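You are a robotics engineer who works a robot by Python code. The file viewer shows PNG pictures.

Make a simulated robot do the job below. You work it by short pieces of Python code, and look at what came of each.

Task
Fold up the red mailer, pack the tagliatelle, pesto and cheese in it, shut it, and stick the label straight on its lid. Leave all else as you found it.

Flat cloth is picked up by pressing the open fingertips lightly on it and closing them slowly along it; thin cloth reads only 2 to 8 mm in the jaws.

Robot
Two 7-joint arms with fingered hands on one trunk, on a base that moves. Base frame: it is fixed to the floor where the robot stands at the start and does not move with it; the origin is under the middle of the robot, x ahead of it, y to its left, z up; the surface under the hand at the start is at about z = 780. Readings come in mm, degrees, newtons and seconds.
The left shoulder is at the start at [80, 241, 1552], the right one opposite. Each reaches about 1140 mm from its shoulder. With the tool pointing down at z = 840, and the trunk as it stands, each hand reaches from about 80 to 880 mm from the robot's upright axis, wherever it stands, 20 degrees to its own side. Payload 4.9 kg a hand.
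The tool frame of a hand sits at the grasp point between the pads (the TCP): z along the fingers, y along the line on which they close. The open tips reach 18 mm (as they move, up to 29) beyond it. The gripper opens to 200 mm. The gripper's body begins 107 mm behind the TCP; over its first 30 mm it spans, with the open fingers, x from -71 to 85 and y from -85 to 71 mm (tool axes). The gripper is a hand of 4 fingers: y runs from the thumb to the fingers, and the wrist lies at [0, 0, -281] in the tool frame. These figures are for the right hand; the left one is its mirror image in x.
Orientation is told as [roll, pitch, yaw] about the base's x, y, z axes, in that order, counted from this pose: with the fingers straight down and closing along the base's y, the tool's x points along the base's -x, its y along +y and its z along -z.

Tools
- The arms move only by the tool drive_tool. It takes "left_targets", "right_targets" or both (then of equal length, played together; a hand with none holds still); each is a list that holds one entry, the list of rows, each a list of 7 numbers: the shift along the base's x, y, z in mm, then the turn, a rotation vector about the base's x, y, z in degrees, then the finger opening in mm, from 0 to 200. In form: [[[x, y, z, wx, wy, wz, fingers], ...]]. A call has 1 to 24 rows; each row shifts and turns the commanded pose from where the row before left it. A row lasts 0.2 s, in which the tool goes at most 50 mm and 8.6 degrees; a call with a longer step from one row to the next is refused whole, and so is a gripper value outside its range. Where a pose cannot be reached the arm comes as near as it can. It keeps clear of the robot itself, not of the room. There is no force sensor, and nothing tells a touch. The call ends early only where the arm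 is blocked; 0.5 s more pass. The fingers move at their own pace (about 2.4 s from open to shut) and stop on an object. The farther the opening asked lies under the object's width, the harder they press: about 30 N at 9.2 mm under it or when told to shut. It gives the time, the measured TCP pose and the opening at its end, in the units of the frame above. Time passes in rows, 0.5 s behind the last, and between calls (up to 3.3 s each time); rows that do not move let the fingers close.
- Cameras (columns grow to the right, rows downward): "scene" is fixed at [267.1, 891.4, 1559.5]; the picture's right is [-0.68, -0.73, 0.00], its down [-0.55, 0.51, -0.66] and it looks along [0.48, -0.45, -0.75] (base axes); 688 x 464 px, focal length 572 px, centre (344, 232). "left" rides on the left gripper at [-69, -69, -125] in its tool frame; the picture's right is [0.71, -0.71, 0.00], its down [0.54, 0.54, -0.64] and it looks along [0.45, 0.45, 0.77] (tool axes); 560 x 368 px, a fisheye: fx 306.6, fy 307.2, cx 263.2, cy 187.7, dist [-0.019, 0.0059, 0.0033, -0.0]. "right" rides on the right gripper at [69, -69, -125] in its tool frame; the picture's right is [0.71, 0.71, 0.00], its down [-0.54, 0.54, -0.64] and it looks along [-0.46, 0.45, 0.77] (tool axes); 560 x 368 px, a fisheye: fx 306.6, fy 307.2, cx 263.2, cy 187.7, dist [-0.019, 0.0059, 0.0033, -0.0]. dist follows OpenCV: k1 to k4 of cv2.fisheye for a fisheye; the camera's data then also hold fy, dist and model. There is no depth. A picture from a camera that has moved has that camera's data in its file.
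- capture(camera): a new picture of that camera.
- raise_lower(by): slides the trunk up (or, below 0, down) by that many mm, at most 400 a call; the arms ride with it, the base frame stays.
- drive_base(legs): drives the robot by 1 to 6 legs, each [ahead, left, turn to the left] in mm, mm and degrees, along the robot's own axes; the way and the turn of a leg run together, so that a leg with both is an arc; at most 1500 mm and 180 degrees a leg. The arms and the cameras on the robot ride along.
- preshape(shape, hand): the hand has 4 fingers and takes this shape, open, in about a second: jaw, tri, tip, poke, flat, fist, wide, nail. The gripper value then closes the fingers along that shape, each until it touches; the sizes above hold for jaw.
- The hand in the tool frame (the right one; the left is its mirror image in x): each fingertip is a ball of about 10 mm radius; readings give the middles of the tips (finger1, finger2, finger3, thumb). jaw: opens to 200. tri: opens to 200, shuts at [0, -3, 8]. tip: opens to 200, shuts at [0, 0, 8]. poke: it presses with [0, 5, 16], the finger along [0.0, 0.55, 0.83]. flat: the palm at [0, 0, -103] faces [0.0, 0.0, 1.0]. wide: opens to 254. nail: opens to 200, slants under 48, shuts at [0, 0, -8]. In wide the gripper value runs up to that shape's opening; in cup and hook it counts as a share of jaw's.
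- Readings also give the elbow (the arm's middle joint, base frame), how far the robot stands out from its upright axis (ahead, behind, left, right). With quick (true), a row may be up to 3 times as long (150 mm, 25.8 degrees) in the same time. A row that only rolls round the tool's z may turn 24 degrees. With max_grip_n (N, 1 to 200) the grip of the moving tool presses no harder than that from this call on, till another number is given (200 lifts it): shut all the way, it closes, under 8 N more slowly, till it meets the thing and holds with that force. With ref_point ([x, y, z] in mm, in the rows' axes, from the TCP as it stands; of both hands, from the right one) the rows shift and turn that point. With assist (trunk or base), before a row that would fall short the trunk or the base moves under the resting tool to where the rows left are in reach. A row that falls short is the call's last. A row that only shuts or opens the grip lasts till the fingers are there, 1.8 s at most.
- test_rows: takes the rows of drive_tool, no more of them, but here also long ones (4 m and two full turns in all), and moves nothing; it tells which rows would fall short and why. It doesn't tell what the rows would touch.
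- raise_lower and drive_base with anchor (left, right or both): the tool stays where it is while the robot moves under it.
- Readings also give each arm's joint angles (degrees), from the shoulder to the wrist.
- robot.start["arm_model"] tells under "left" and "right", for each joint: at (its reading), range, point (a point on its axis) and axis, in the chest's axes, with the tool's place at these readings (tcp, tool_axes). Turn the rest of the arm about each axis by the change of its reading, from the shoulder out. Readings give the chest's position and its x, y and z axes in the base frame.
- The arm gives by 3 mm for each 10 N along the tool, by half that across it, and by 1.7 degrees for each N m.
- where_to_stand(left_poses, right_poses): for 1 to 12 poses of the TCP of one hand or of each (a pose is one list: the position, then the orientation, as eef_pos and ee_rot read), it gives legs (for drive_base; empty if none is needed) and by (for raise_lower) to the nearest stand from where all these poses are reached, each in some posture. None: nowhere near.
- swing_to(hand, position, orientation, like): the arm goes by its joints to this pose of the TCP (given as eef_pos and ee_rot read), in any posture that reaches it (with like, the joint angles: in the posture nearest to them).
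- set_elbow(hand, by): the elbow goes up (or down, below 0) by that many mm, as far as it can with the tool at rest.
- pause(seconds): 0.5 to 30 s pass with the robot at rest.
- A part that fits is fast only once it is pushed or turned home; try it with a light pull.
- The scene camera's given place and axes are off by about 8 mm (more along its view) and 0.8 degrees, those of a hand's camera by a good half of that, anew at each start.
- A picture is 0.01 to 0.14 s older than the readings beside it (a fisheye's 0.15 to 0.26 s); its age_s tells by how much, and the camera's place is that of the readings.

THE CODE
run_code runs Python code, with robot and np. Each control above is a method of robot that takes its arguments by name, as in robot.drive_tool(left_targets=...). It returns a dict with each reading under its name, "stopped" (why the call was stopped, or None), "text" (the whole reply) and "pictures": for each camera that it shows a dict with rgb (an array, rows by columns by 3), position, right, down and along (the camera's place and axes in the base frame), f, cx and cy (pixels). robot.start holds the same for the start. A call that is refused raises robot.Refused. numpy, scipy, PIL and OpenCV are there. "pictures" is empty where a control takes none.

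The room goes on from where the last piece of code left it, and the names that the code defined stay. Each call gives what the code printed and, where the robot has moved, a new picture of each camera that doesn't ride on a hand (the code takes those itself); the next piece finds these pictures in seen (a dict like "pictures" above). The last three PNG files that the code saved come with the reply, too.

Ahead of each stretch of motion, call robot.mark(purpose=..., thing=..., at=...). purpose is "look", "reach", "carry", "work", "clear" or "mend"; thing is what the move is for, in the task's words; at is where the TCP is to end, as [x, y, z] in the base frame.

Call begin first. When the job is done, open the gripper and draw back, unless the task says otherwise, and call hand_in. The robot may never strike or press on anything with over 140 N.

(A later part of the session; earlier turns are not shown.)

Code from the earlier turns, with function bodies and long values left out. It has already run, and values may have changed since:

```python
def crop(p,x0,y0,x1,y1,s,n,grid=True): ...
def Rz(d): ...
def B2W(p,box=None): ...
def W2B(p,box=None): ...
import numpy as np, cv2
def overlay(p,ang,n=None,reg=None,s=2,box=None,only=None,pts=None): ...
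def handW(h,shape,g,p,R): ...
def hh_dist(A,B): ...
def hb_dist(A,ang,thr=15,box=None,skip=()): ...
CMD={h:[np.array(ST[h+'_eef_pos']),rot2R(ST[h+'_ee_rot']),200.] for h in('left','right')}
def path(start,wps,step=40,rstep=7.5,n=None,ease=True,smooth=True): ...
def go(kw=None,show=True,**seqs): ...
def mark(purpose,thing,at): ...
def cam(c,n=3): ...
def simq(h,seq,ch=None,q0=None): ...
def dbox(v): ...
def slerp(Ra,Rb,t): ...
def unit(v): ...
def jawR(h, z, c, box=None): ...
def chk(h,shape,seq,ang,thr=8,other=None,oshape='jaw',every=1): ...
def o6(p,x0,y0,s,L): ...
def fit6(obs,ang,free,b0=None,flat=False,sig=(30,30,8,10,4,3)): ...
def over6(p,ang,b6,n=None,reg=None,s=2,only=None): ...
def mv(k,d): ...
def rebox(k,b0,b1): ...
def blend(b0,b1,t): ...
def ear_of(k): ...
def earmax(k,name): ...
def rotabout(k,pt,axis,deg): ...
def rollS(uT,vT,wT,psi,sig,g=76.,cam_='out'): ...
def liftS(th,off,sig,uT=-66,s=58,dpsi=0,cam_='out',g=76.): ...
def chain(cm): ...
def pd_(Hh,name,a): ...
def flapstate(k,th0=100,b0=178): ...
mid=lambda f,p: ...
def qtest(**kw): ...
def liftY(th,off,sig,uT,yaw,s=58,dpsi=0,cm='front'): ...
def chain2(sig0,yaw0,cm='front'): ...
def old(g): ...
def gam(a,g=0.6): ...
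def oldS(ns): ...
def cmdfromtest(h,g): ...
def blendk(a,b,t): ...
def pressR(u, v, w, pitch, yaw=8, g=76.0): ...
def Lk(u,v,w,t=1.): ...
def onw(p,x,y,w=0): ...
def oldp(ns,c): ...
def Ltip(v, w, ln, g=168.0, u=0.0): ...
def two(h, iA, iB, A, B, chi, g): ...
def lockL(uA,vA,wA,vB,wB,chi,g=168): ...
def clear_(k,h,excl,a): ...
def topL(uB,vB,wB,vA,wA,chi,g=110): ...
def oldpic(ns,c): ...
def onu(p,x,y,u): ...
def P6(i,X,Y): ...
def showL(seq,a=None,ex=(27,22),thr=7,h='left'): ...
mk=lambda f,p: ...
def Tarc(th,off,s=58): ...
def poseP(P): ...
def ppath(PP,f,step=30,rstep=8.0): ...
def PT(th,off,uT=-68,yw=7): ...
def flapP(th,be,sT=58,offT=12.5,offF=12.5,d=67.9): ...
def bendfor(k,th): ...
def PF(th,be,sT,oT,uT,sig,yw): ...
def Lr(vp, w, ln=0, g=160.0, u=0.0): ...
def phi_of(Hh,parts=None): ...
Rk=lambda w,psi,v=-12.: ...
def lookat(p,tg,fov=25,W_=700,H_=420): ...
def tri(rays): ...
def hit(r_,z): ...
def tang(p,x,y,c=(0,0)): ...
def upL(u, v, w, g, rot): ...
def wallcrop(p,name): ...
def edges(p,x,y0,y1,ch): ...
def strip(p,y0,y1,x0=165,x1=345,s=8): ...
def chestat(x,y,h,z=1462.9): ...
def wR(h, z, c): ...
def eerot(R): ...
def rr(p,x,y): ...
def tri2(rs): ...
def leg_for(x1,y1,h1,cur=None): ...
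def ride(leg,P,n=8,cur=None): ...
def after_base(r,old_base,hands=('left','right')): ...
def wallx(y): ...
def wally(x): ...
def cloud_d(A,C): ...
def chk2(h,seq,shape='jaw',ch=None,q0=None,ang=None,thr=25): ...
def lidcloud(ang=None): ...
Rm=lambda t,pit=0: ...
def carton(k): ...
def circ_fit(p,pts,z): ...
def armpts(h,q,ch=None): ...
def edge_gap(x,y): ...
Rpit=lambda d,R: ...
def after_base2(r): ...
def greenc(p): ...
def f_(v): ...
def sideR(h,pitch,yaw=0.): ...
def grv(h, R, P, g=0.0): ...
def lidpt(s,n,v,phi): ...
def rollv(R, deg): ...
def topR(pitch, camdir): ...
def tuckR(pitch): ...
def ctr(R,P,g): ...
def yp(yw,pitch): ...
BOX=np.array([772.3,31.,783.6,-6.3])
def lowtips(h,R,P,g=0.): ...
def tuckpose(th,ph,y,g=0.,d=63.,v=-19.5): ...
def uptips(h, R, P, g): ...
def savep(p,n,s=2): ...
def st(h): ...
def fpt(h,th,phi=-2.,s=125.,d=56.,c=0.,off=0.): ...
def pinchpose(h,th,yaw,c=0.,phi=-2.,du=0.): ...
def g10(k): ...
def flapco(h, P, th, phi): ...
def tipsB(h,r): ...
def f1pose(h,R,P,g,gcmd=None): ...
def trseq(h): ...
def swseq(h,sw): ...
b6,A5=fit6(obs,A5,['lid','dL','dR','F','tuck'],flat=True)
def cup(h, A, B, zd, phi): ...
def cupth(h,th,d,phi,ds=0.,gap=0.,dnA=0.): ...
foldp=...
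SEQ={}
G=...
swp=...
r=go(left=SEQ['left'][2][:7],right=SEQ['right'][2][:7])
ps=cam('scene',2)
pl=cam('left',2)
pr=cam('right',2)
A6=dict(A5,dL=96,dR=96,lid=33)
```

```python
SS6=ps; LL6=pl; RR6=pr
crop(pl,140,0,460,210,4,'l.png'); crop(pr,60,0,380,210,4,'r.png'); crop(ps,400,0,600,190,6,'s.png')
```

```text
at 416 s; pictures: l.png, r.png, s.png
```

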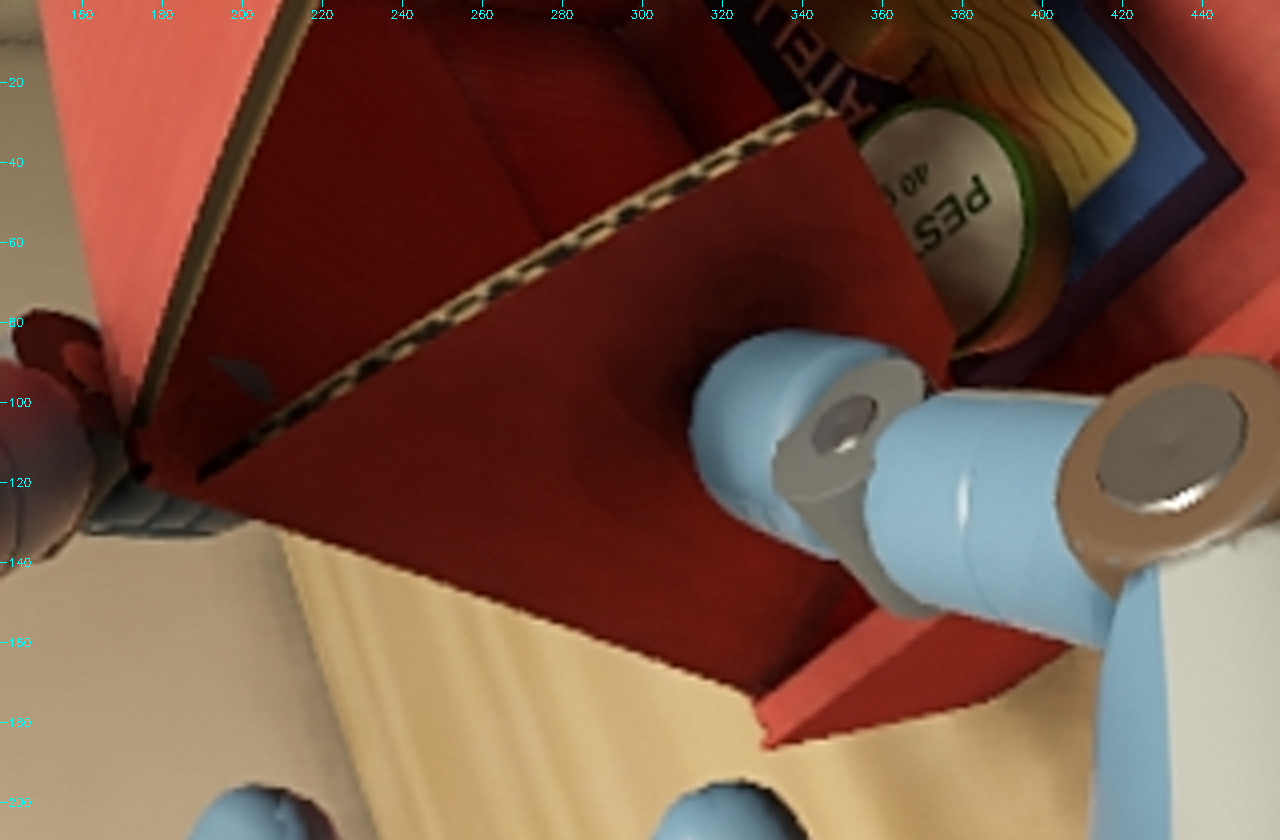

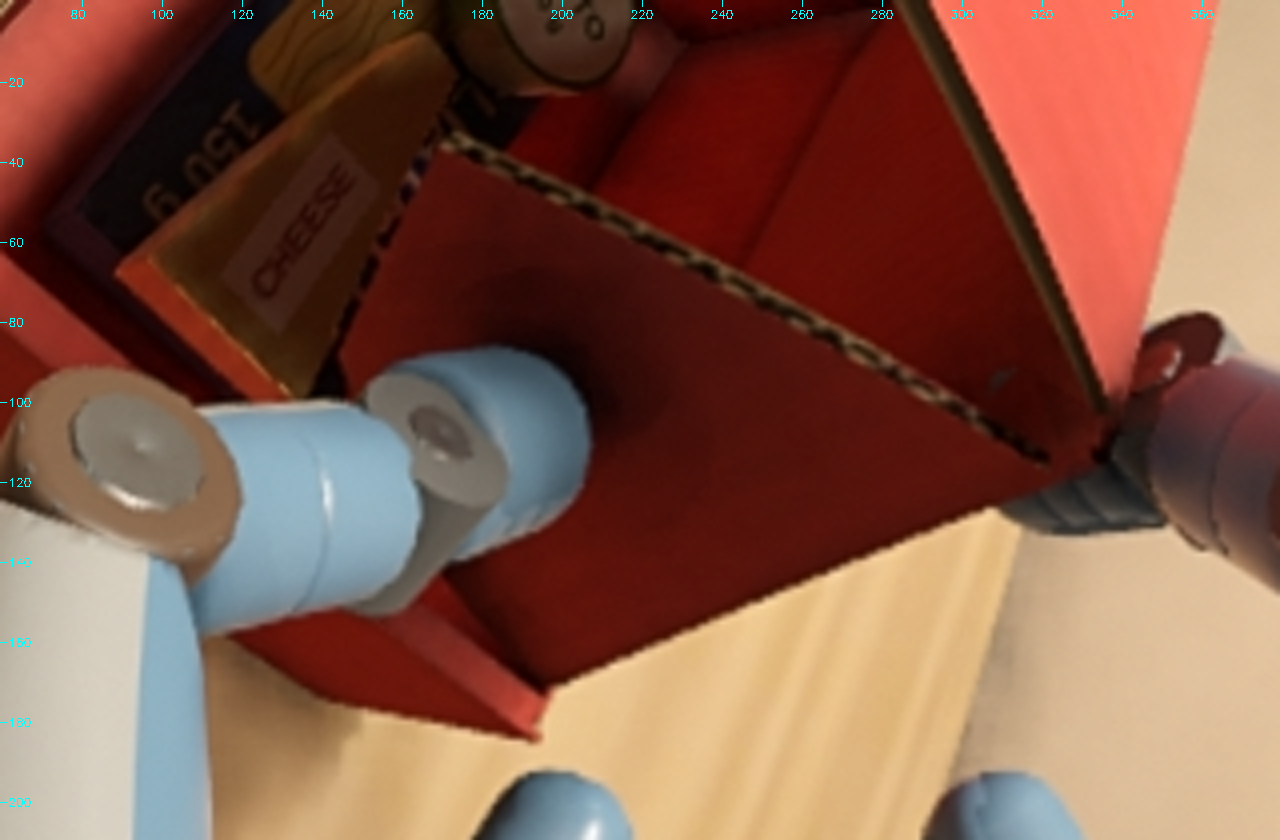

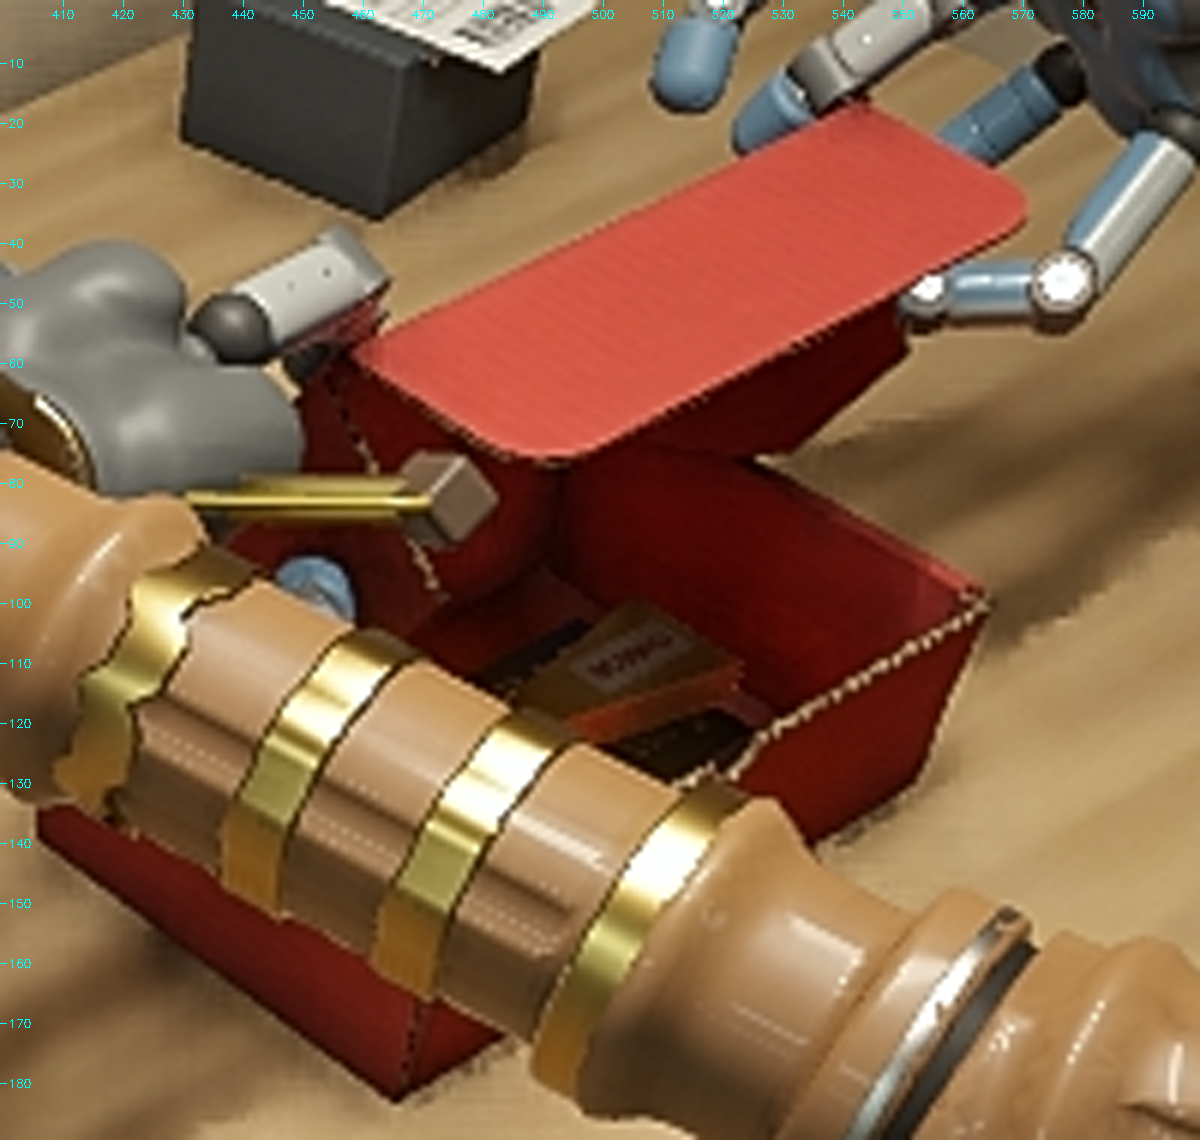

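```python
obs=o6(pl,140,0,4,[('lid',(337,121,0),138,470),('dL',(330,121,0),200,475),('dL',(304,195,0),830,108),('dL',(241,195,0),955,345),('sL',(83,216,0),765,745)])
obs+=o6(pr,60,0,4,[('lid',(337,-121,0),1108,450),('dR',(330,-121,0),1045,460),('dR',(304,-195,0),440,143),('sR',(83,-216,0),537,738)])
obs+=o6(ps,400,0,6,[('tuck',(337,117,0),362,350),('tuck',(337,-117,0),862,103),('floor',(86,-124.5,0),545,566),('F',(-168,-130,0),987,603),('floor',(86,132,0),37,833),('floor',(-87,132,0),397,1101),('floor',(-87,-132,0),918,780),('dR',(304,-195,0),908,350),('dR',(241,-195,0),790,456),('dL',(304,195,0),442,602),('tuck',[(413,100,0),(413,-100,0)],600,447),('tuck',[(413,100,0),(413,-100,0)],900,285)])
b6,A6=fit6(obs,A6,['lid','dL','dR','F','tuck'],flat=True)
BOXp=BOX.copy(); BOX[:]=b6[:4]
for h,k in (('left','dL'),('right','dR')):
    T=tipsB(h,r); print(h,flapco(h,T[0],90,A6['lid']).round(1),flapco(h,T[3],A6[k],A6['lid']).round(1))
BOX[:]=BOXp
```

```text
b6 [763.74  27.56 783.6   -5.66   0.     0.  ] sd [0.54 0.46 9.6  0.17 4.8  3.6 ] {'lid': (30.8, 0.2), 'dL': (99.8, 0.6), 'dR': (97.1, 0.6), 'F': (84.1, 1.8), 'tuck': (61.8, 2.0)} res [2.7 3.3 1.3 2.3 3.1 2.2 3.3 0.2 3.2 4.2 1.1 2.1 0.3 0.7 1.1 1.5 0.8 1.  1.4 0.4 0.5]
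left [146.3  -6.6 -16.8] [111.6  46.6  14. ]
right [143.9  -8.8 -14.5] [107.5  45.1  13.5]
at 416 s; pictures: none, as the robot has not moved
```

```python
swp2=[(92,42,40,-6.5,0),(91,42,46,-7,0),(90,42,51,-7,0),(89,42,55,-7,0),(88,42,56.5,-7,0)]
S2={}
for h in ('left','right'):
    sp=[cupth(h,*x) for x in swp2]
    for k in sp: k[2]=G
    S2[h]=sp
    chk(h,'jaw',sp,lambda i:dict(A6,dL=96,dR=96,lid=swp2[i][2]-3),thr=22)
print(qtest(left=S2['left'],right=S2['right']))
```

```text
0 [ 19. 141. 170.] 76 {'lid': (-4.8, 7), 'tuck': (-3.1, 1), 'dL': (0.2, 37)} tab 119 21 
1 [ 11. 142. 162.] 76 {'lid': (-4.7, 7), 'tuck': (-3.0, 1), 'dL': (0.9, 37)} tab 114 21 
2 [  5. 142. 155.] 76 {'lid': (-4.6, 7), 'tuck': (-2.9, 1), 'dL': (1.6, 37), 'oL': (21.3, 31), 'sL': (20.6, 31)} tab 107 31 
3 [ -0. 143. 150.] 76 {'lid': (-4.5, 7), 'tuck': (-2.8, 1), 'eFL': (16.8, 31), 'dL': (1.5, 2), 'oL': (13.2, 31), 'sL': (12.8, 31), 'iL': (16.8, 32)} tab 97 31 
4 [ -2. 144. 147.] 76 {'lid': (-4.3, 7), 'tuck': (-2.6, 1), 'eFL': (14.1, 32), 'dL': (1.1, 2), 'oL': (10.7, 31), 'sL': (10.2, 32), 'iL': (14.4, 32)} tab 94 31 
0 [  19. -141.  170.] 76 {'lid': (-4.8, 7), 'tuck': (-3.1, 1), 'dR': (0.2, 37)} tab 119 21 
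1 [  11. -142.  162.] 76 {'lid': (-4.7, 7), 'tuck': (-3.0, 1), 'dR': (0.9, 37)} tab 114 21 
2 [   5. -142.  155.] 76 {'lid': (-4.6, 7), 'tuck': (-2.9, 1), 'dR': (1.6, 37), 'oR': (21.3, 31), 'sR': (20.6, 31)} tab 107 31 
3 [  -0. -143.  150.] 76 {'lid': (-4.5, 7), 'tuck': (-2.8, 1), 'eFR': (16.8, 31), 'dR': (1.5, 2), 'oR': (13.2, 31), 'sR': (12.8, 31), 'iR': (16.8, 32)} tab 97 31 
4 [  -2. -144.  147.] 76 {'lid': (-4.3, 7), 'tuck': (-2.6, 1), 'eFR': (14.1, 32), 'dR': (1.1, 2), 'oR': (10.7, 31), 'sR': (10.2, 32), 'iR': (14.4, 32)} tab 94 31 
OK
at 416 s; pictures: scene
```

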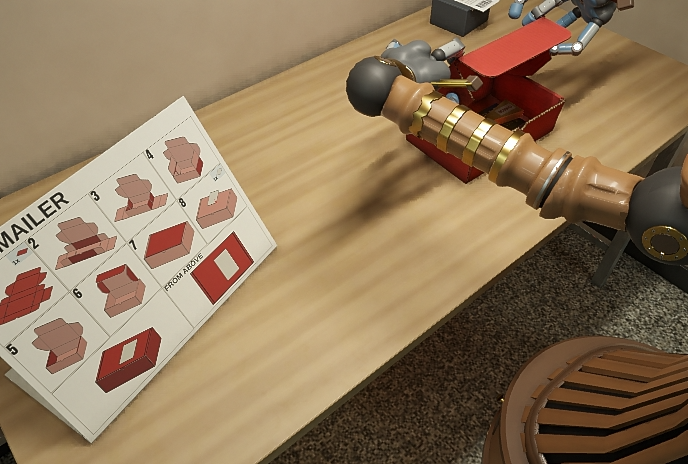

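```python
mark('work','lid of the red mailer',S2['right'][-1][0])
r=go(left=S2['left'],right=S2['right'])
ps=cam('scene',3); pl=cam('left',2); pr=cam('right',2)
A7=dict(A6,dL=92,dR=92,lid=53)
overlay(ps,A7,'s.png',(400,0,600,190),6); overlay(pl,A7,'l.png'); overlay(pr,A7,'r.png')
for h,k in (('left','dL'),('right','dR')):
    T=tipsB(h,r); print(h,flapco(h,T[0],90,A7['lid']).round(1),flapco(h,T[3],A7[k],A7['lid']).round(1))
```

```text
["left joints allow a turn about the tool's z of: [120.0, -220.0]", "right joints allow a turn about the tool's z of: [220.0, -120.0]"]
t 418.2 stopped None base [169.9, 101.5, -5.8] chest [165.5, 97.9, 1544.0]
left p [777.3 169.6 930.8] box [ -0.7 143.4 147.2] err [ 0.9 -0.5 -0.2] rerr [-0.3 -0.2  0.4] g 74.8 
   q [8.4, -7.2, 8.1, 92.1, 74.2, -72.7, -51.9] elbow [256.1, 333.5, 1092.3] 
   tips [[-46.6, 0.5, 7.4], [-0.1, 47.5, 8.2], [48.4, 0.0, 8.8], [-0.1, -47.3, 8.1]]
right p [ 749.1 -116.8  931.1] box [  -2.1 -144.4  147.5] err [-0.4 -0.5  0.1] rerr [ 0.3  0.5 -0.6] g 75.5 
   q [-3.1, -5.7, 20.4, 90.7, 74.5, -75.1, -51.6] elbow [212.6, -165.0, 1096.1] 
   tips [[47.2, 0.4, 8.4], [0.3, 47.0, 8.1], [-47.3, 0.1, 8.0], [-0.3, -47.6, 8.5]]
left [141.1  -6.  -10.4] [106.3  46.8  11.5]
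right [142.   -5.9 -10.7] [107.6  47.7  12.3]
at 418 s; pictures: scene, s.png, l.png, r.png
```

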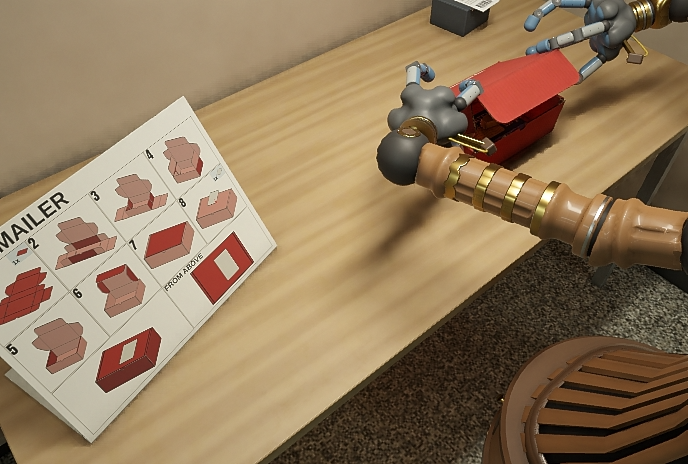

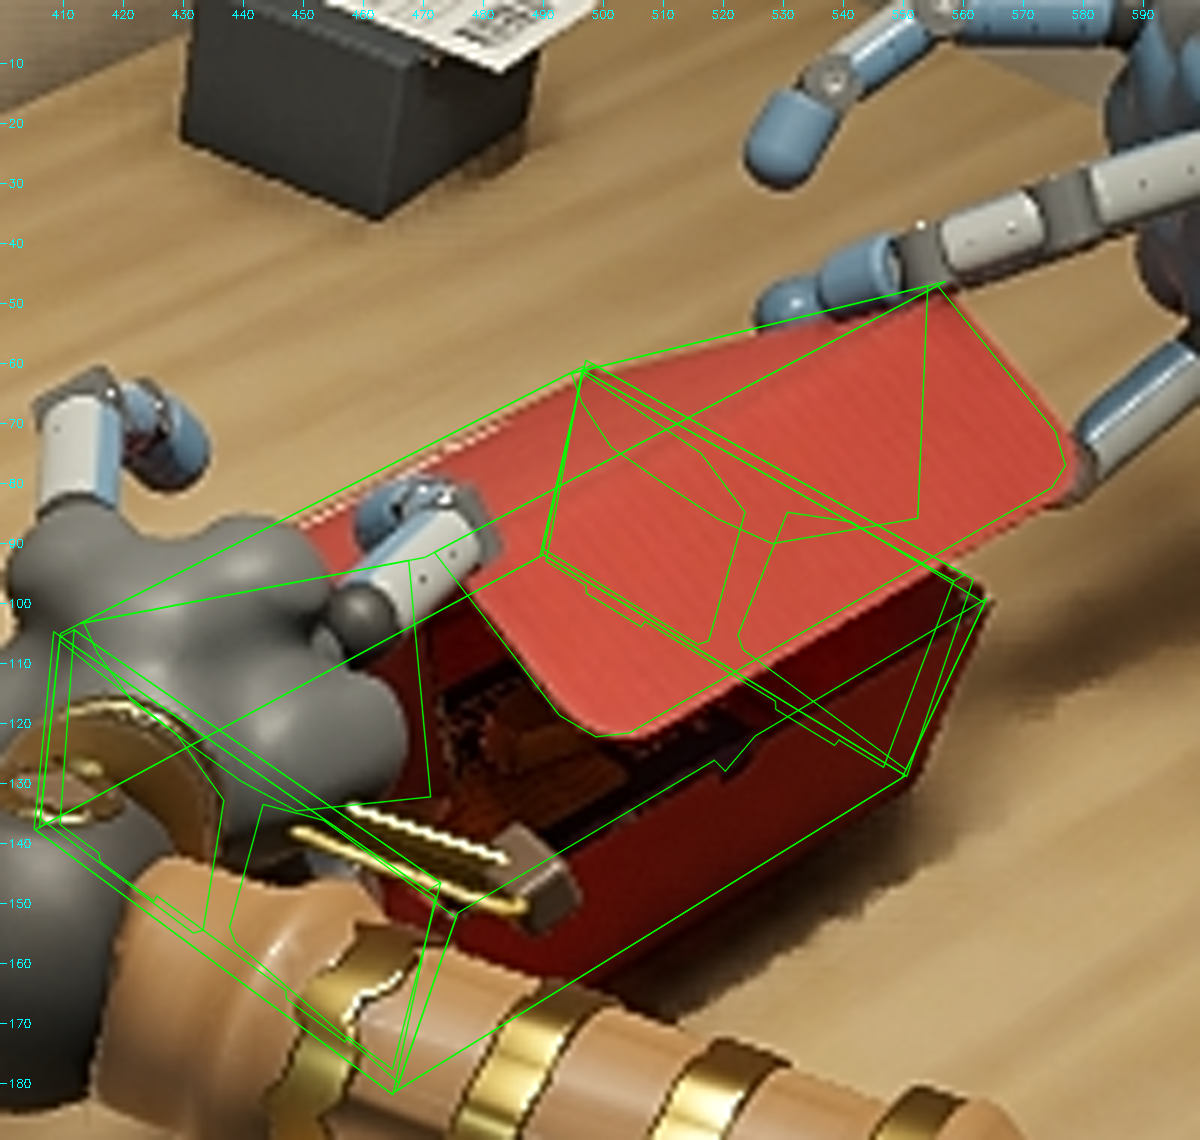

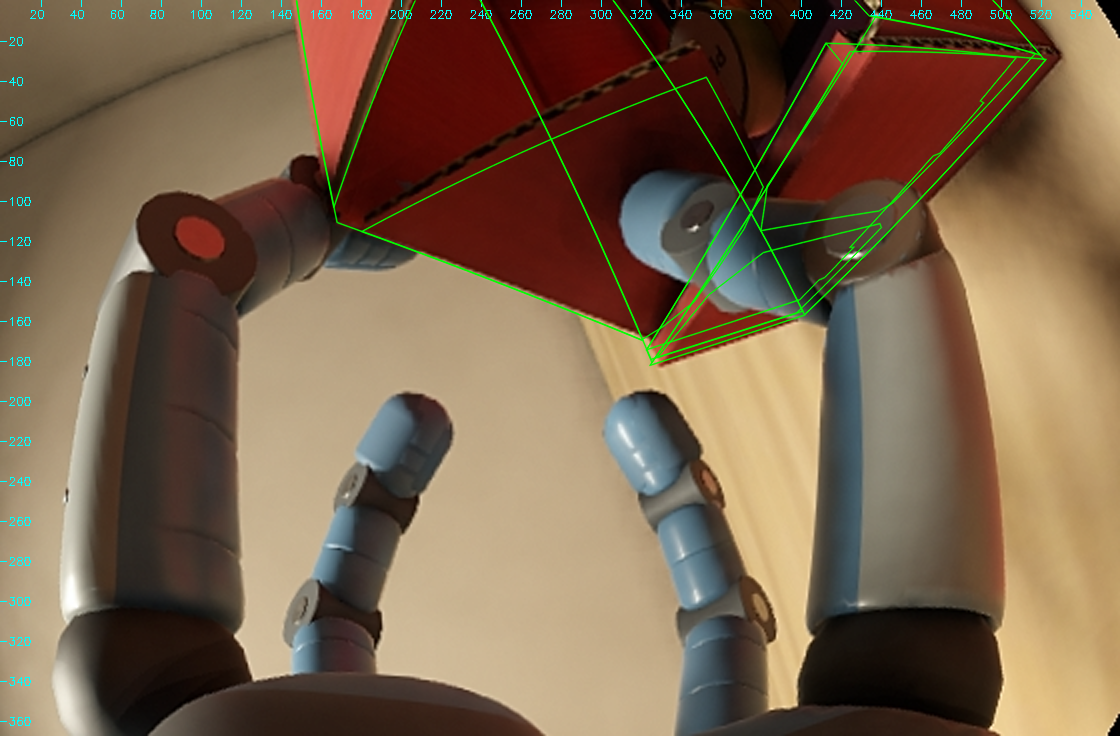

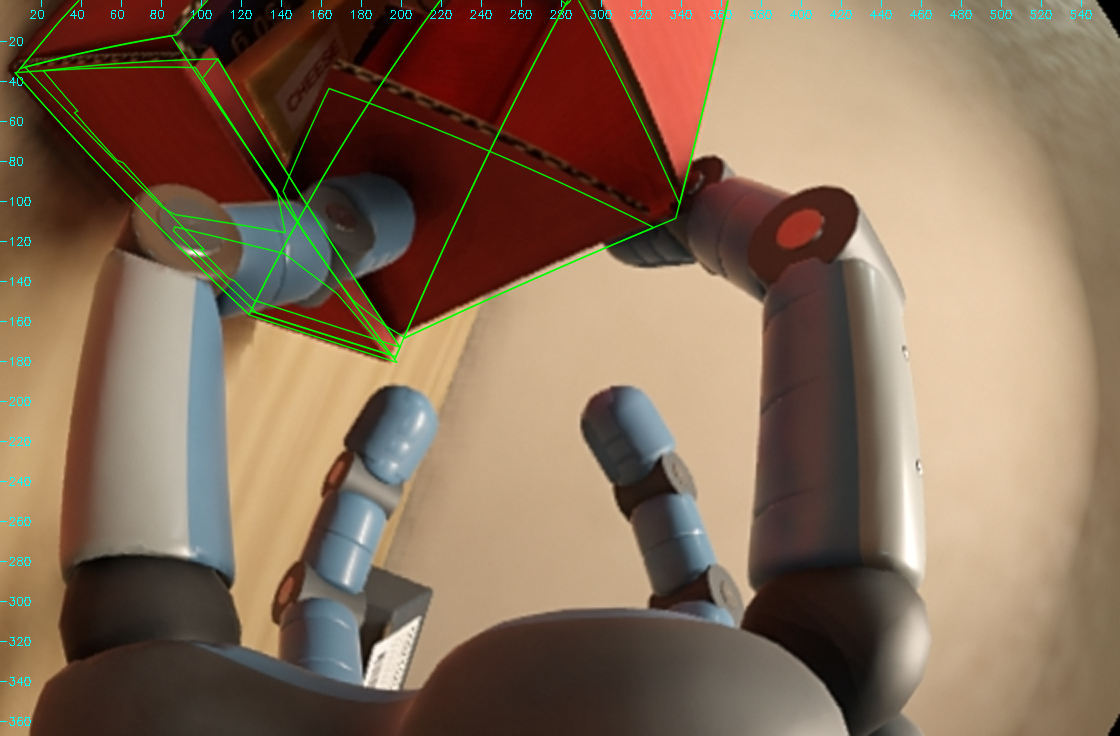

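```python
obs=o6(pl,0,0,2,[('dL',(330,121,0),366,220),('dL',(304,195,0),697,45),('sL',(83,216,0),658,364),('floor',(-87,132,0),1059,54),('F',(-168,130,0),872,36)])
obs+=o6(pr,0,0,2,[('dR',(330,-121,0),648,211),('dR',(304,-195,0),334,62),('sR',(83,-216,0),391,361),('floor',(-87,-132,0),9,74),('F',(-168,-130,0),178,52)])
obs+=o6(ps,400,0,6,[('tuck',(337,-117,0),948,290),('F',(-168,-130,0),992,610),('floor',(-87,-132,0),920,786),('F',(-158,0,0),730,778),('tuck',[(413,100,0),(413,-100,0)],700,708),('tuck',[(413,100,0),(413,-100,0)],960,556),('tuck',[(337,117,0),(398,117,0)],520,660),('tuck',[(337,-117,0),(398,-117,0)],1020,372),('lid',[(169,121,0),(169,-121,0)],400,468)])
b6,A7=fit6(obs,A7,['lid','dL','dR','F','tuck'],flat=True)
BOXp=BOX.copy(); BOX[:]=b6[:4]
for h,k in (('left','dL'),('right','dR')):
    T=tipsB(h,r); print(h,flapco(h,T[0],90,A7['lid']).round(1),flapco(h,T[3],A7[k],A7['lid']).round(1))
    mx=1 if h=='right' else -1; r_=G/2+10
    print(' cmd',[flapco(h,W2B(CMD[h][0]+CMD[h][1]@np.array(t)),90,A7['lid']).round(1) for t in ([mx*r_,0,8.3],[0,-r_,8.3])])
over6(ps,A7,b6,'s.png',(400,0,600,190),6)
```

```text
b6 [761.99  27.62 783.6   -5.3    0.     0.  ] sd [0.47 0.6  9.6  0.2  4.8  3.6 ] {'lid': (53.7, 0.1), 'dL': (98.3, 0.6), 'dR': (96.4, 0.7), 'F': (88.6, 1.1), 'tuck': (58.1, 3.0)} res [0.2 0.5 2.5 2.9 6.  1.2 0.8 3.  4.9 5.7 1.1 4.  1.6 2.9 0.5 0.5 0.2 1.  0.4]
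left [138.7  -9.4 -11. ] [104.6  42.4  15.5]
 cmd [array([140.2,  -8.6, -12.2]), array([105.6,  45.3,   9.9])]
right [139.9  -9.2 -10.1] [106.1  43.7  16.2]
 cmd [array([140.4,  -8.5, -10.9]), array([105.8,  45.4,  11.1])]
at 418 s; pictures: s.png
```

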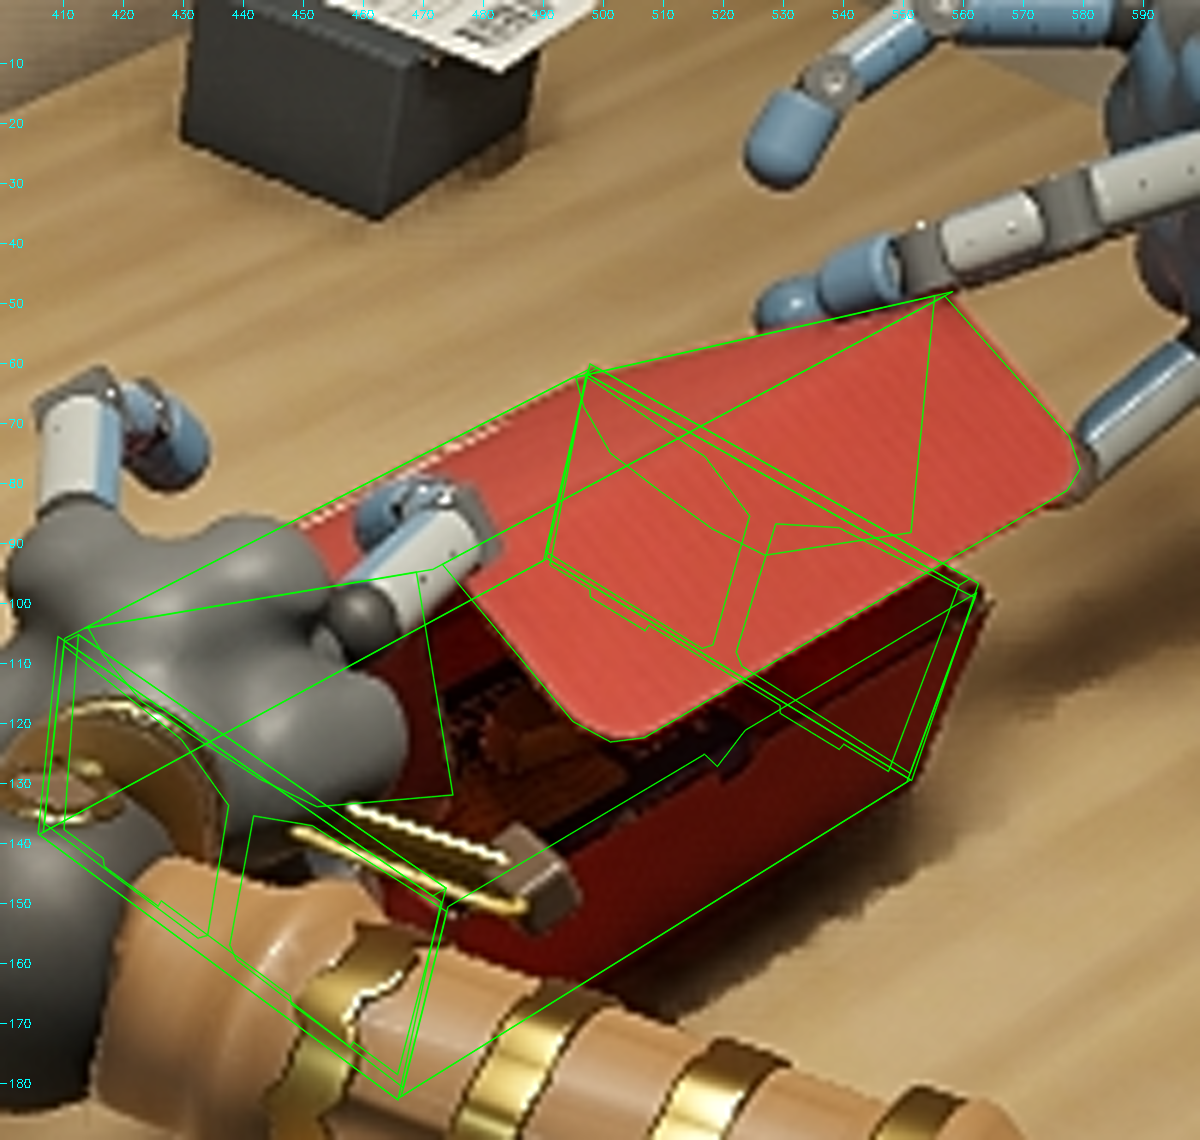

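```python
A7.update(F=85.5,tuck=60,dL=89,dR=89)
def downR(h,beta,tilt=0.):
    b=np.radians(beta); t=np.radians(tilt); sg=1 if h=='left' else -1
    return jawR(h,(np.sin(b)*np.cos(t),-sg*np.sin(t),-np.cos(b)*np.cos(t)),(-np.cos(b),0,-np.sin(b)))
def tuckpt(tau,phi,d,off,v=0.):
    a=np.radians(tau); return lidpt(168+d*np.cos(a)+off*np.sin(a),d*np.sin(a)-off*np.cos(a),v,phi)
VT=5.
def tk(tau,phi,d,off,beta): return uptips('right',downR('right',beta),tuckpt(tau,phi,d,off,VT),G)
PH=53.7
preT=tk(60,PH,57,22,30)
r0=st('right'); l0=st('left')
nb=dbox((np.cos(np.radians(PH)),0,np.sin(np.radians(PH))))
wpR=[[r0[0]+dbox((0,-12,0))+3*nb,r0[1],G],[r0[0]+dbox((-14,-26,34)),slerp(r0[1],preT[1],.18),G],[B2W((-50,-125,232)),slerp(r0[1],preT[1],.55),G],[B2W((-70,-45,228)),slerp(r0[1],preT[1],.9),G],preT]
sR_=path(r0,wpR,n=13)
Al=W2B(l0[0]+l0[1]@np.array([-(G/2+10),0,8.3]))
from scipy.spatial.transform import Rotation as Rot
ax=dbox((-np.sin(np.radians(PH)),0,np.cos(np.radians(PH))))
def rotabout(k,P,ax,deg):
    Q=Rot.from_rotvec(unit(ax)*np.radians(deg)).as_matrix(); return [P+Q@(k[0]-P),Q@k[1],k[2]]
l1=rotabout(l0,B2W(Al),ax,-11)
print('thumb',flapco('left',W2B(l1[0]+l1[1]@np.array([0,-(G/2+10),8.3])),90,PH).round(1))
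sL_=[blendk(l0,l1,.5),l1]+[l1]*11
chk('right','jaw',sR_,A7,thr=25,other=sL_)
chk('left','jaw',sL_[:2],A7,thr=25)
print(qtest(left=sL_,right=sR_))
chk2('right',sR_[::2],ang=A7,thr=0)
```

```text
thumb [105.6  40.1  19.7]
0 [   3. -158.  151.] 76 {'lid': (1.6, 7), 'tuck': (8.1, 1), 'dR': (2.6, 7), 'oR': (20.4, 37), 'sR': (19.9, 37), 'iR': (24.8, 37)} tab 98 31 (212.5, 7, 7)
1 [  -5. -167.  167.] 76 {'lid': (8.9, 7), 'tuck': (13.8, 2), 'dR': (9.4, 7)} tab 114 31 (219.9, 7, 7)
2 [ -15. -170.  184.] 76 {'lid': (13.0, 7), 'tuck': (15.4, 7), 'dR': (14.8, 7)} tab 132 31 (222.5, 7, 7)
3 [ -24. -165.  200.] 76 {'lid': (18.9, 7), 'tuck': (19.6, 7), 'dR': (23.8, 7)} tab 150 31 (218.4, 7, 7)
4 [ -34. -154.  216.] 76 {} tab 168 31 (209.6, 7, 2)
5 [ -43. -139.  228.] 76 {'lid': (24.9, 37), 'tuck': (25.0, 37)} tab 181 37 (196.7, 7, 1)
6 [ -51. -123.  232.] 76 {'lid': (23.6, 37), 'tuck': (20.0, 37)} tab 187 37 (182.7, 7, 1)
7 [ -56. -106.  232.] 76 {'lid': (24.0, 37), 'tuck': (15.7, 37)} tab 188 37 (166.8, 7, 1)
8 [-60. -86. 231.] 76 {'tuck': (17.2, 37)} tab 190 37 (148.6, 7, 1)
9 [-65. -63. 229.] 76 {'tuck': (20.5, 37)} tab 192 37 (129.2, 7, 1)
10 [-72. -38. 227.] 76 {'tuck': (23.2, 37)} tab 192 37 (109.5, 7, 1)
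11 [-81.  -8. 211.] 76 {'tuck': (15.3, 37)} tab 179 37 (74.0, 12, 1)
12 [-85.   5. 204.] 76 {'lid': (20.5, 17), 'tuck': (10.8, 7)} tab 172 7 (58.2, 12, 1)
0 [  3. 144. 150.] 76 {'lid': (-2.1, 7), 'tuck': (0.5, 1), 'eFL': (19.5, 32), 'dL': (1.9, 37), 'oL': (15.1, 32), 'sL': (14.4, 32), 'iL': (18.0, 37)} tab 97 31 
1 [  5. 144. 153.] 76 {'lid': (-2.1, 7), 'tuck': (1.1, 1), 'eFL': (24.4, 32), 'dL': (4.0, 2), 'oL': (19.0, 37), 'sL': (18.2, 37), 'iL': (22.2, 37)} tab 100 31 
OK
0 [ 750. -130.  935.] 76 q [-2, -4, 22, 90, 73, -77, -53, 0] card h/a 651 797 lid a 136 wall 417 159 tab 98 {}
1 [ 732. -141.  967.] 76 q [-4, -7, 21, 104, 61, -79, -46, 0] card h/a 666 812 lid a 155 wall 435 172 tab 132 {}
2 [ 714. -122. 1000.] 76 q [-7, -11, 18, 117, 47, -80, -38, 0] card h/a 655 796 lid a 164 wall 454 223 tab 168 {}
3 [ 700.  -91. 1016.] 76 q [-12, -12, 13, 126, 29, -81, -31, 0] card h/a 631 758 lid a 169 wall 470 292 tab 187 {}
4 [ 694.  -52. 1014.] 76 q [-18, -12, 5, 128, 10, -84, -25, 0] card h/a 596 704 lid a 169 wall 479 297 tab 190 {}
5 [ 687.   -4. 1010.] 76 q [-25, -9, -3, 126, -9, -89, -18, 0] card h/a 551 640 lid a 176 wall 490 300 tab 192 {}
6 [678.  40. 987.] 76 q [-30, -7, -8, 121, -18, -90, -13, 0] card h/a 502 588 lid a 161 wall 502 300 tab 172 {}
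at 418 s; pictures: scene
```

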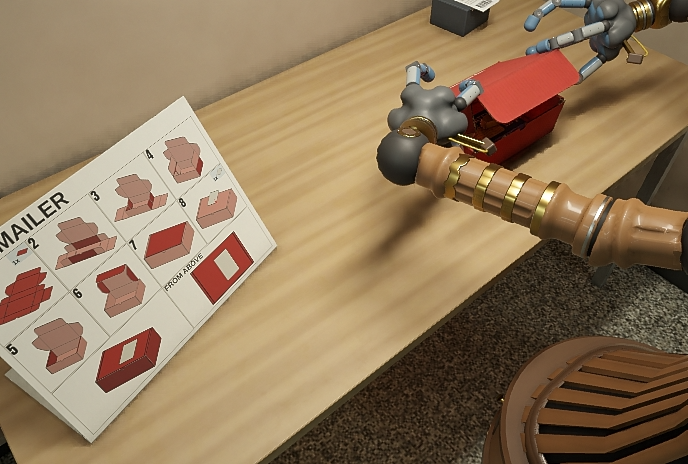

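```python
tf=[(60,PH,57,14,30),(66,PH,56,13.5,30.5),(73,PH,55,13,31),(80,PH,54,12.5,31.5),(87,PH,53,12,32),(93,PH,52,11.5,33),(98,PH,51,11,34),(102,PH,50.5,10.5,35),(102,57,50.5,10.5,38.3),(102,61,50.5,10.5,42.3),(102,65,50.5,10.5,46.3),(102,69,50.5,10.5,50.3)]
tq=[tk(*x) for x in tf]
def lidco(P,phi):
    a=np.radians(phi); du,dw=P[0]-86,P[2]-83
    return np.array([-du*np.sin(a)+dw*np.cos(a),-du*np.cos(a)-dw*np.sin(a),P[1]])
for x,k in zip(tf,tq): print(x,'lid tip',lidco(W2B(k[0]+k[1]@np.array([0,G/2+10,8.3])),x[1]).round(1),'tuck tip',W2B(k[0]+k[1]@np.array([G/2+10,0,8.3])).round(1))
brR=downR('left',3,0)
kb=uptips('left',brR,(100,12,68),G)
print(hb_dist(handW('left','jaw',G,kb[0],kb[1]),A7,25))
wpL=[[l1[0]+dbox((0,6,0))+12*nb,l1[1],G],[B2W((60,135,172)),slerp(l1[1],brR,.35),G],[B2W((128,85,140)),slerp(l1[1],brR,.8),G],[kb[0]+dbox((12,4,12)),brR,G],kb]
bL=path(l1,wpL,n=14)
chk('left','jaw',bL,A7,thr=25,other=[preT])
print([hh_dist(handW('left','jaw',G,kb[0],kb[1]),handW('right','jaw',G,k[0],k[1])) for k in tq[::3]])
print(qtest(left=sL_[:2]+bL+[kb]*6,right=sR_[::2]+[preT]*9+tq[1::2]))
chk2('left',sL_[:2]+bL[1::2],ang=A7,thr=0); chk2('right',sR_[::2]+tq[1::2],ang=A7,thr=0)
```

```text
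(60, 53.7, 57, 14, 30) lid tip [181.4 -19.7  38.9] tuck tip [-107.2   38.9  172.4]
(66, 53.7, 56, 13.5, 30.5) lid tip [176.4 -16.6  38.9] tuck tip [-104.7   38.9  166.4]
(73, 53.7, 55, 13, 31) lid tip [170.4 -13.7  38.9] tuck tip [-101.3   38.9  160. ]
(80, 53.7, 54, 12.5, 31.5) lid tip [164.1 -11.7  38.9] tuck tip [-97.1  38.9 154.2]
(87, 53.7, 53, 12, 32) lid tip [157.7 -10.6  38.9] tuck tip [-92.3  38.9 149. ]
(93, 53.7, 52, 11.5, 33) lid tip [152.8 -10.8  38.9] tuck tip [-87.6  38.9 145.3]
(98, 53.7, 51, 11, 34) lid tip [149.  -11.7  38.9] tuck tip [-83.3  38.9 142.8]
(102, 53.7, 50.5, 10.5, 35) lid tip [146.1 -12.6  38.9] tuck tip [-79.7  38.9 140.8]
(102, 57, 50.5, 10.5, 38.3) lid tip [146.1 -12.6  38.9] tuck tip [-82.8  38.9 131.1]
(102, 61, 50.5, 10.5, 42.3) lid tip [146.1 -12.6  38.9] tuck tip [-85.7  38.9 119.2]
(102, 65, 50.5, 10.5, 46.3) lid tip [146.1 -12.6  38.9] tuck tip [-87.9  38.9 107.2]
(102, 69, 50.5, 10.5, 50.3) lid tip [146.1 -12.6  38.9] tuck tip [-89.1  38.9  95. ]
{'B': (-7.1, 2), 'lid': (-7.8, 1)}
0 [ 13. 150. 163.] 76 {'lid': (10.5, 7), 'tuck': (14.1, 1), 'dL': (12.8, 7)} tab 111 31 (59.6, 1, 11)
1 [ 26. 149. 167.] 76 {'lid': (19.8, 7), 'dL': (17.1, 37)} tab 118 31 (59.4, 1, 11)
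2 [ 38. 145. 170.] 76 {'lid': (19.7, 37), 'dL': (17.7, 37)} tab 125 31 (57.9, 1, 11)
3 [ 49. 140. 172.] 76 {'lid': (17.8, 37), 'dL': (16.7, 37)} tab 128 37 (55.6, 1, 11)
4 [ 61. 134. 172.] 76 {'lid': (17.9, 37), 'dL': (17.3, 37)} tab 130 37 (54.7, 0, 11)
5 [ 75. 128. 170.] 76 {'lid': (19.7, 37), 'dL': (19.5, 37)} tab 131 37 (58.1, 0, 11)
6 [ 91. 120. 165.] 76 {'lid': (21.5, 37), 'dL': (21.7, 37)} tab 129 37 (66.6, 0, 11)
7 [106. 111. 158.] 76 {'lid': (22.7, 37), 'dL': (23.4, 37)} tab 125 37 (69.7, 51, 10)
8 [119.  99. 149.] 76 {'lid': (23.4, 37), 'dL': (24.5, 37)} tab 119 37 (61.5, 51, 11)
9 [128.  85. 140.] 76 {'lid': (23.8, 37)} tab 113 37 (54.4, 51, 11)
10 [136.  60. 126.] 76 {'B': (20.2, 37), 'lid': (19.6, 37)} tab 103 37 (47.0, 51, 11)
11 [143.  31. 107.] 76 {'B': (13.9, 32), 'lid': (13.6, 32)} tab 87 37 (51.9, 51, 11)
12 [144.  15.  87.] 76 {'B': (5.2, 32), 'lid': (5.2, 32)} tab 69 7 (60.1, 51, 12)
13 [133.  12.  78.] 76 {'B': (-7.1, 32), 'lid': (-7.8, 1)} tab 61 7 (50.0, 51, 17)
[(48.0, 51, 17), (42.2, 51, 12), (34.4, 51, 12), (48.4, 51, 12)]
OK
0 [778. 170. 934.] 76 q [8, -5, 9, 93, 69, -76, -51, 0] card h/a 240 244 lid a 122 wall 408 693 tab 97 {'lid': (-2.1, 7)}
1 [780. 170. 936.] 76 q [7, -3, 9, 94, 64, -79, -51, 0] card h/a 240 244 lid a 124 wall 406 693 tab 100 {'lid': (-2.1, 7)}
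2 [802. 174. 951.] 76 q [6, 0, 8, 96, 57, -82, -46, 0] card h/a 242 246 lid a 133 wall 383 697 tab 118 {}
3 [824. 163. 955.] 76 q [4, 4, 6, 97, 44, -86, -40, 0] card h/a 264 268 lid a 133 wall 357 685 tab 128 {}
4 [849. 148. 954.] 76 q [1, 10, 2, 95, 32, -90, -36, 0] card h/a 294 298 lid a 138 wall 330 670 tab 131 {}
5 [877. 128. 942.] 76 q [-2, 17, -1, 88, 22, -92, -32, 0] card h/a 325 340 lid a 146 wall 296 649 tab 125 {}
6 [897. 100. 924.] 76 q [-6, 23, -6, 79, 12, -93, -29, 0] card h/a 368 392 lid a 149 wall 272 620 tab 113 {}
7 [907.  45. 890.] 76 q [-11, 31, -10, 64, 7, -89, -23, 0] card h/a 436 441 lid a 134 wall 253 555 tab 87 {}
8 [896.  27. 862.] 76 q [-14, 33, -11, 57, 5, -86, -21, 0] card h/a 453 458 lid a 115 wall 261 528 tab 61 {'B': (-7.1, 32), 'lid': (-7.8, 1)}
0 [ 750. -130.  935.] 76 q [-2, -4, 22, 90, 73, -77, -53, 0] card h/a 651 797 lid a 136 wall 417 159 tab 98 {}
1 [ 732. -141.  967.] 76 q [-4, -7, 21, 104, 61, -79, -46, 0] card h/a 666 812 lid a 155 wall 435 172 tab 132 {}
2 [ 714. -122. 1000.] 76 q [-7, -11, 18, 117, 47, -80, -38, 0] card h/a 655 796 lid a 164 wall 454 223 tab 168 {}
3 [ 700.  -91. 1016.] 76 q [-12, -12, 13, 126, 29, -81, -31, 0] card h/a 631 758 lid a 169 wall 470 292 tab 187 {}
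4 [ 694.  -52. 1014.] 76 q [-18, -12, 5, 128, 10, -84, -25, 0] card h/a 596 704 lid a 169 wall 479 297 tab 190 {}
5 [ 687.   -4. 1010.] 76 q [-25, -9, -3, 126, -9, -89, -18, 0] card h/a 551 640 lid a 176 wall 490 300 tab 192 {}
6 [678.  40. 987.] 76 q [-30, -7, -8, 121, -18, -90, -13, 0] card h/a 502 588 lid a 161 wall 502 300 tab 172 {}
7 [683.  40. 974.] 76 q [-30, -7, -8, 119, -18, -87, -12, 0] card h/a 498 582 lid a 147 wall 497 300 tab 159 {'tuck': (-3.6, 7)}
8 [690.  39. 963.] 76 q [-29, -7, -7, 118, -19, -84, -12, 0] card h/a 493 575 lid a 133 wall 491 300 tab 147 {'tuck': (-11.0, 2)}
9 [699.  38. 954.] 76 q [-29, -7, -7, 116, -19, -81, -11, 0] card h/a 490 570 lid a 121 wall 483 300 tab 138 {'tuck': (-11.4, 1)}
10 [706.  38. 951.] 76 q [-29, -8, -7, 115, -21, -79, -11, 0] card h/a 489 566 lid a 114 wall 476 300 tab 133 {'tuck': (-10.1, 1)}
11 [696.  39. 932.] 76 q [-31, -12, -8, 113, -28, -68, -5, 0] card h/a 484 565 lid a 95 wall 488 294 tab 112 {'lid': (-10.9, 22)}
12 [689.  39. 910.] 76 q [-31, -16, -10, 110, -39, -57, 5, 0] card h/a 478 560 lid a 77 wall 498 280 tab 87 {'lid': (-1.2, 11), 'tuck': (-11.4, 11)}
at 418 s; pictures: scene
```

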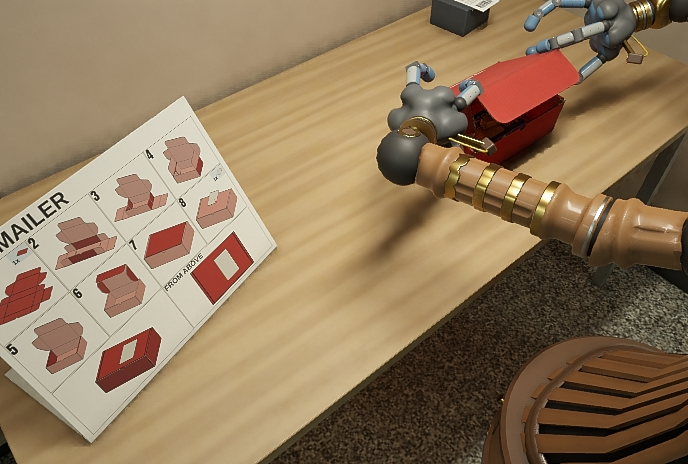

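```python
for u_,w_ in ((102,76),(104,76),(104,72),(106,72),(108,68)):
    k=uptips('left',brR,(u_,12,w_),G); print(u_,w_,hb_dist(handW('left','jaw',G,k[0],k[1]),A7,25))
mark('reach','tuck flap of the red mailer',preT[0])
assert qtest(left=sL_,right=sR_)=='OK'
r=go(left=sL_,right=sR_)
ps=cam('scene',3); pl=cam('left',2); pr=cam('right',2)
overlay(ps,A7,'s.png',(400,0,600,190),6); overlay(pl,A7,'l.png'); overlay(pr,A7,'r.png')
```

```text
102 76 {'B': (-1.9, 32), 'lid': (-2.3, 32)}
104 76 {'B': (-0.5, 2), 'lid': (-0.7, 2)}
104 72 {'B': (-2.6, 2), 'lid': (-2.4, 2)}
106 72 {'B': (-0.7, 2), 'lid': (-1.0, 1)}
108 68 {'B': (-2.2, 1), 'lid': (-2.4, 1)}
["left joints allow a turn about the tool's z of: [120.0, -220.0]", "right joints allow a turn about the tool's z of: [180.0, -160.0]"]
t 421.9 stopped None base [169.9, 101.5, -5.8] chest [166.2, 99.1, 1544.0]
left p [780.1 170.8 937.6] box [  4.8 144.2 154. ] err [-0.3  0.4  1.2] rerr [-0.7 -0.5  0.3] g 75.4 
   q [7.4, -4.3, 8.6, 94.8, 65.1, -79.1, -51.2] elbow [274.6, 337.0, 1094.0] 
   tips [[-48.3, -0.2, 8.0], [-0.1, 47.5, 8.2], [48.4, 0.0, 8.8], [-0.1, -47.3, 8.1]]
right p [679.1  38.8 987.3] box [-83.6   3.5 203.7] err [ 1.5 -1.7 -0.1] rerr [ 0.1 -0.4 -0.6] g 75.3 
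   q [-31.1, -7.4, -7.0, 122.1, -18.7, -89.6, -11.5] elbow [200.3, -153.4, 1094.6] 
   tips [[47.2, 0.4, 8.4], [0.3, 47.0, 8.1], [-47.3, 0.1, 8.0], [-0.3, -47.6, 8.5]]
at 422 s; pictures: scene, s.png, l.png, r.png
```

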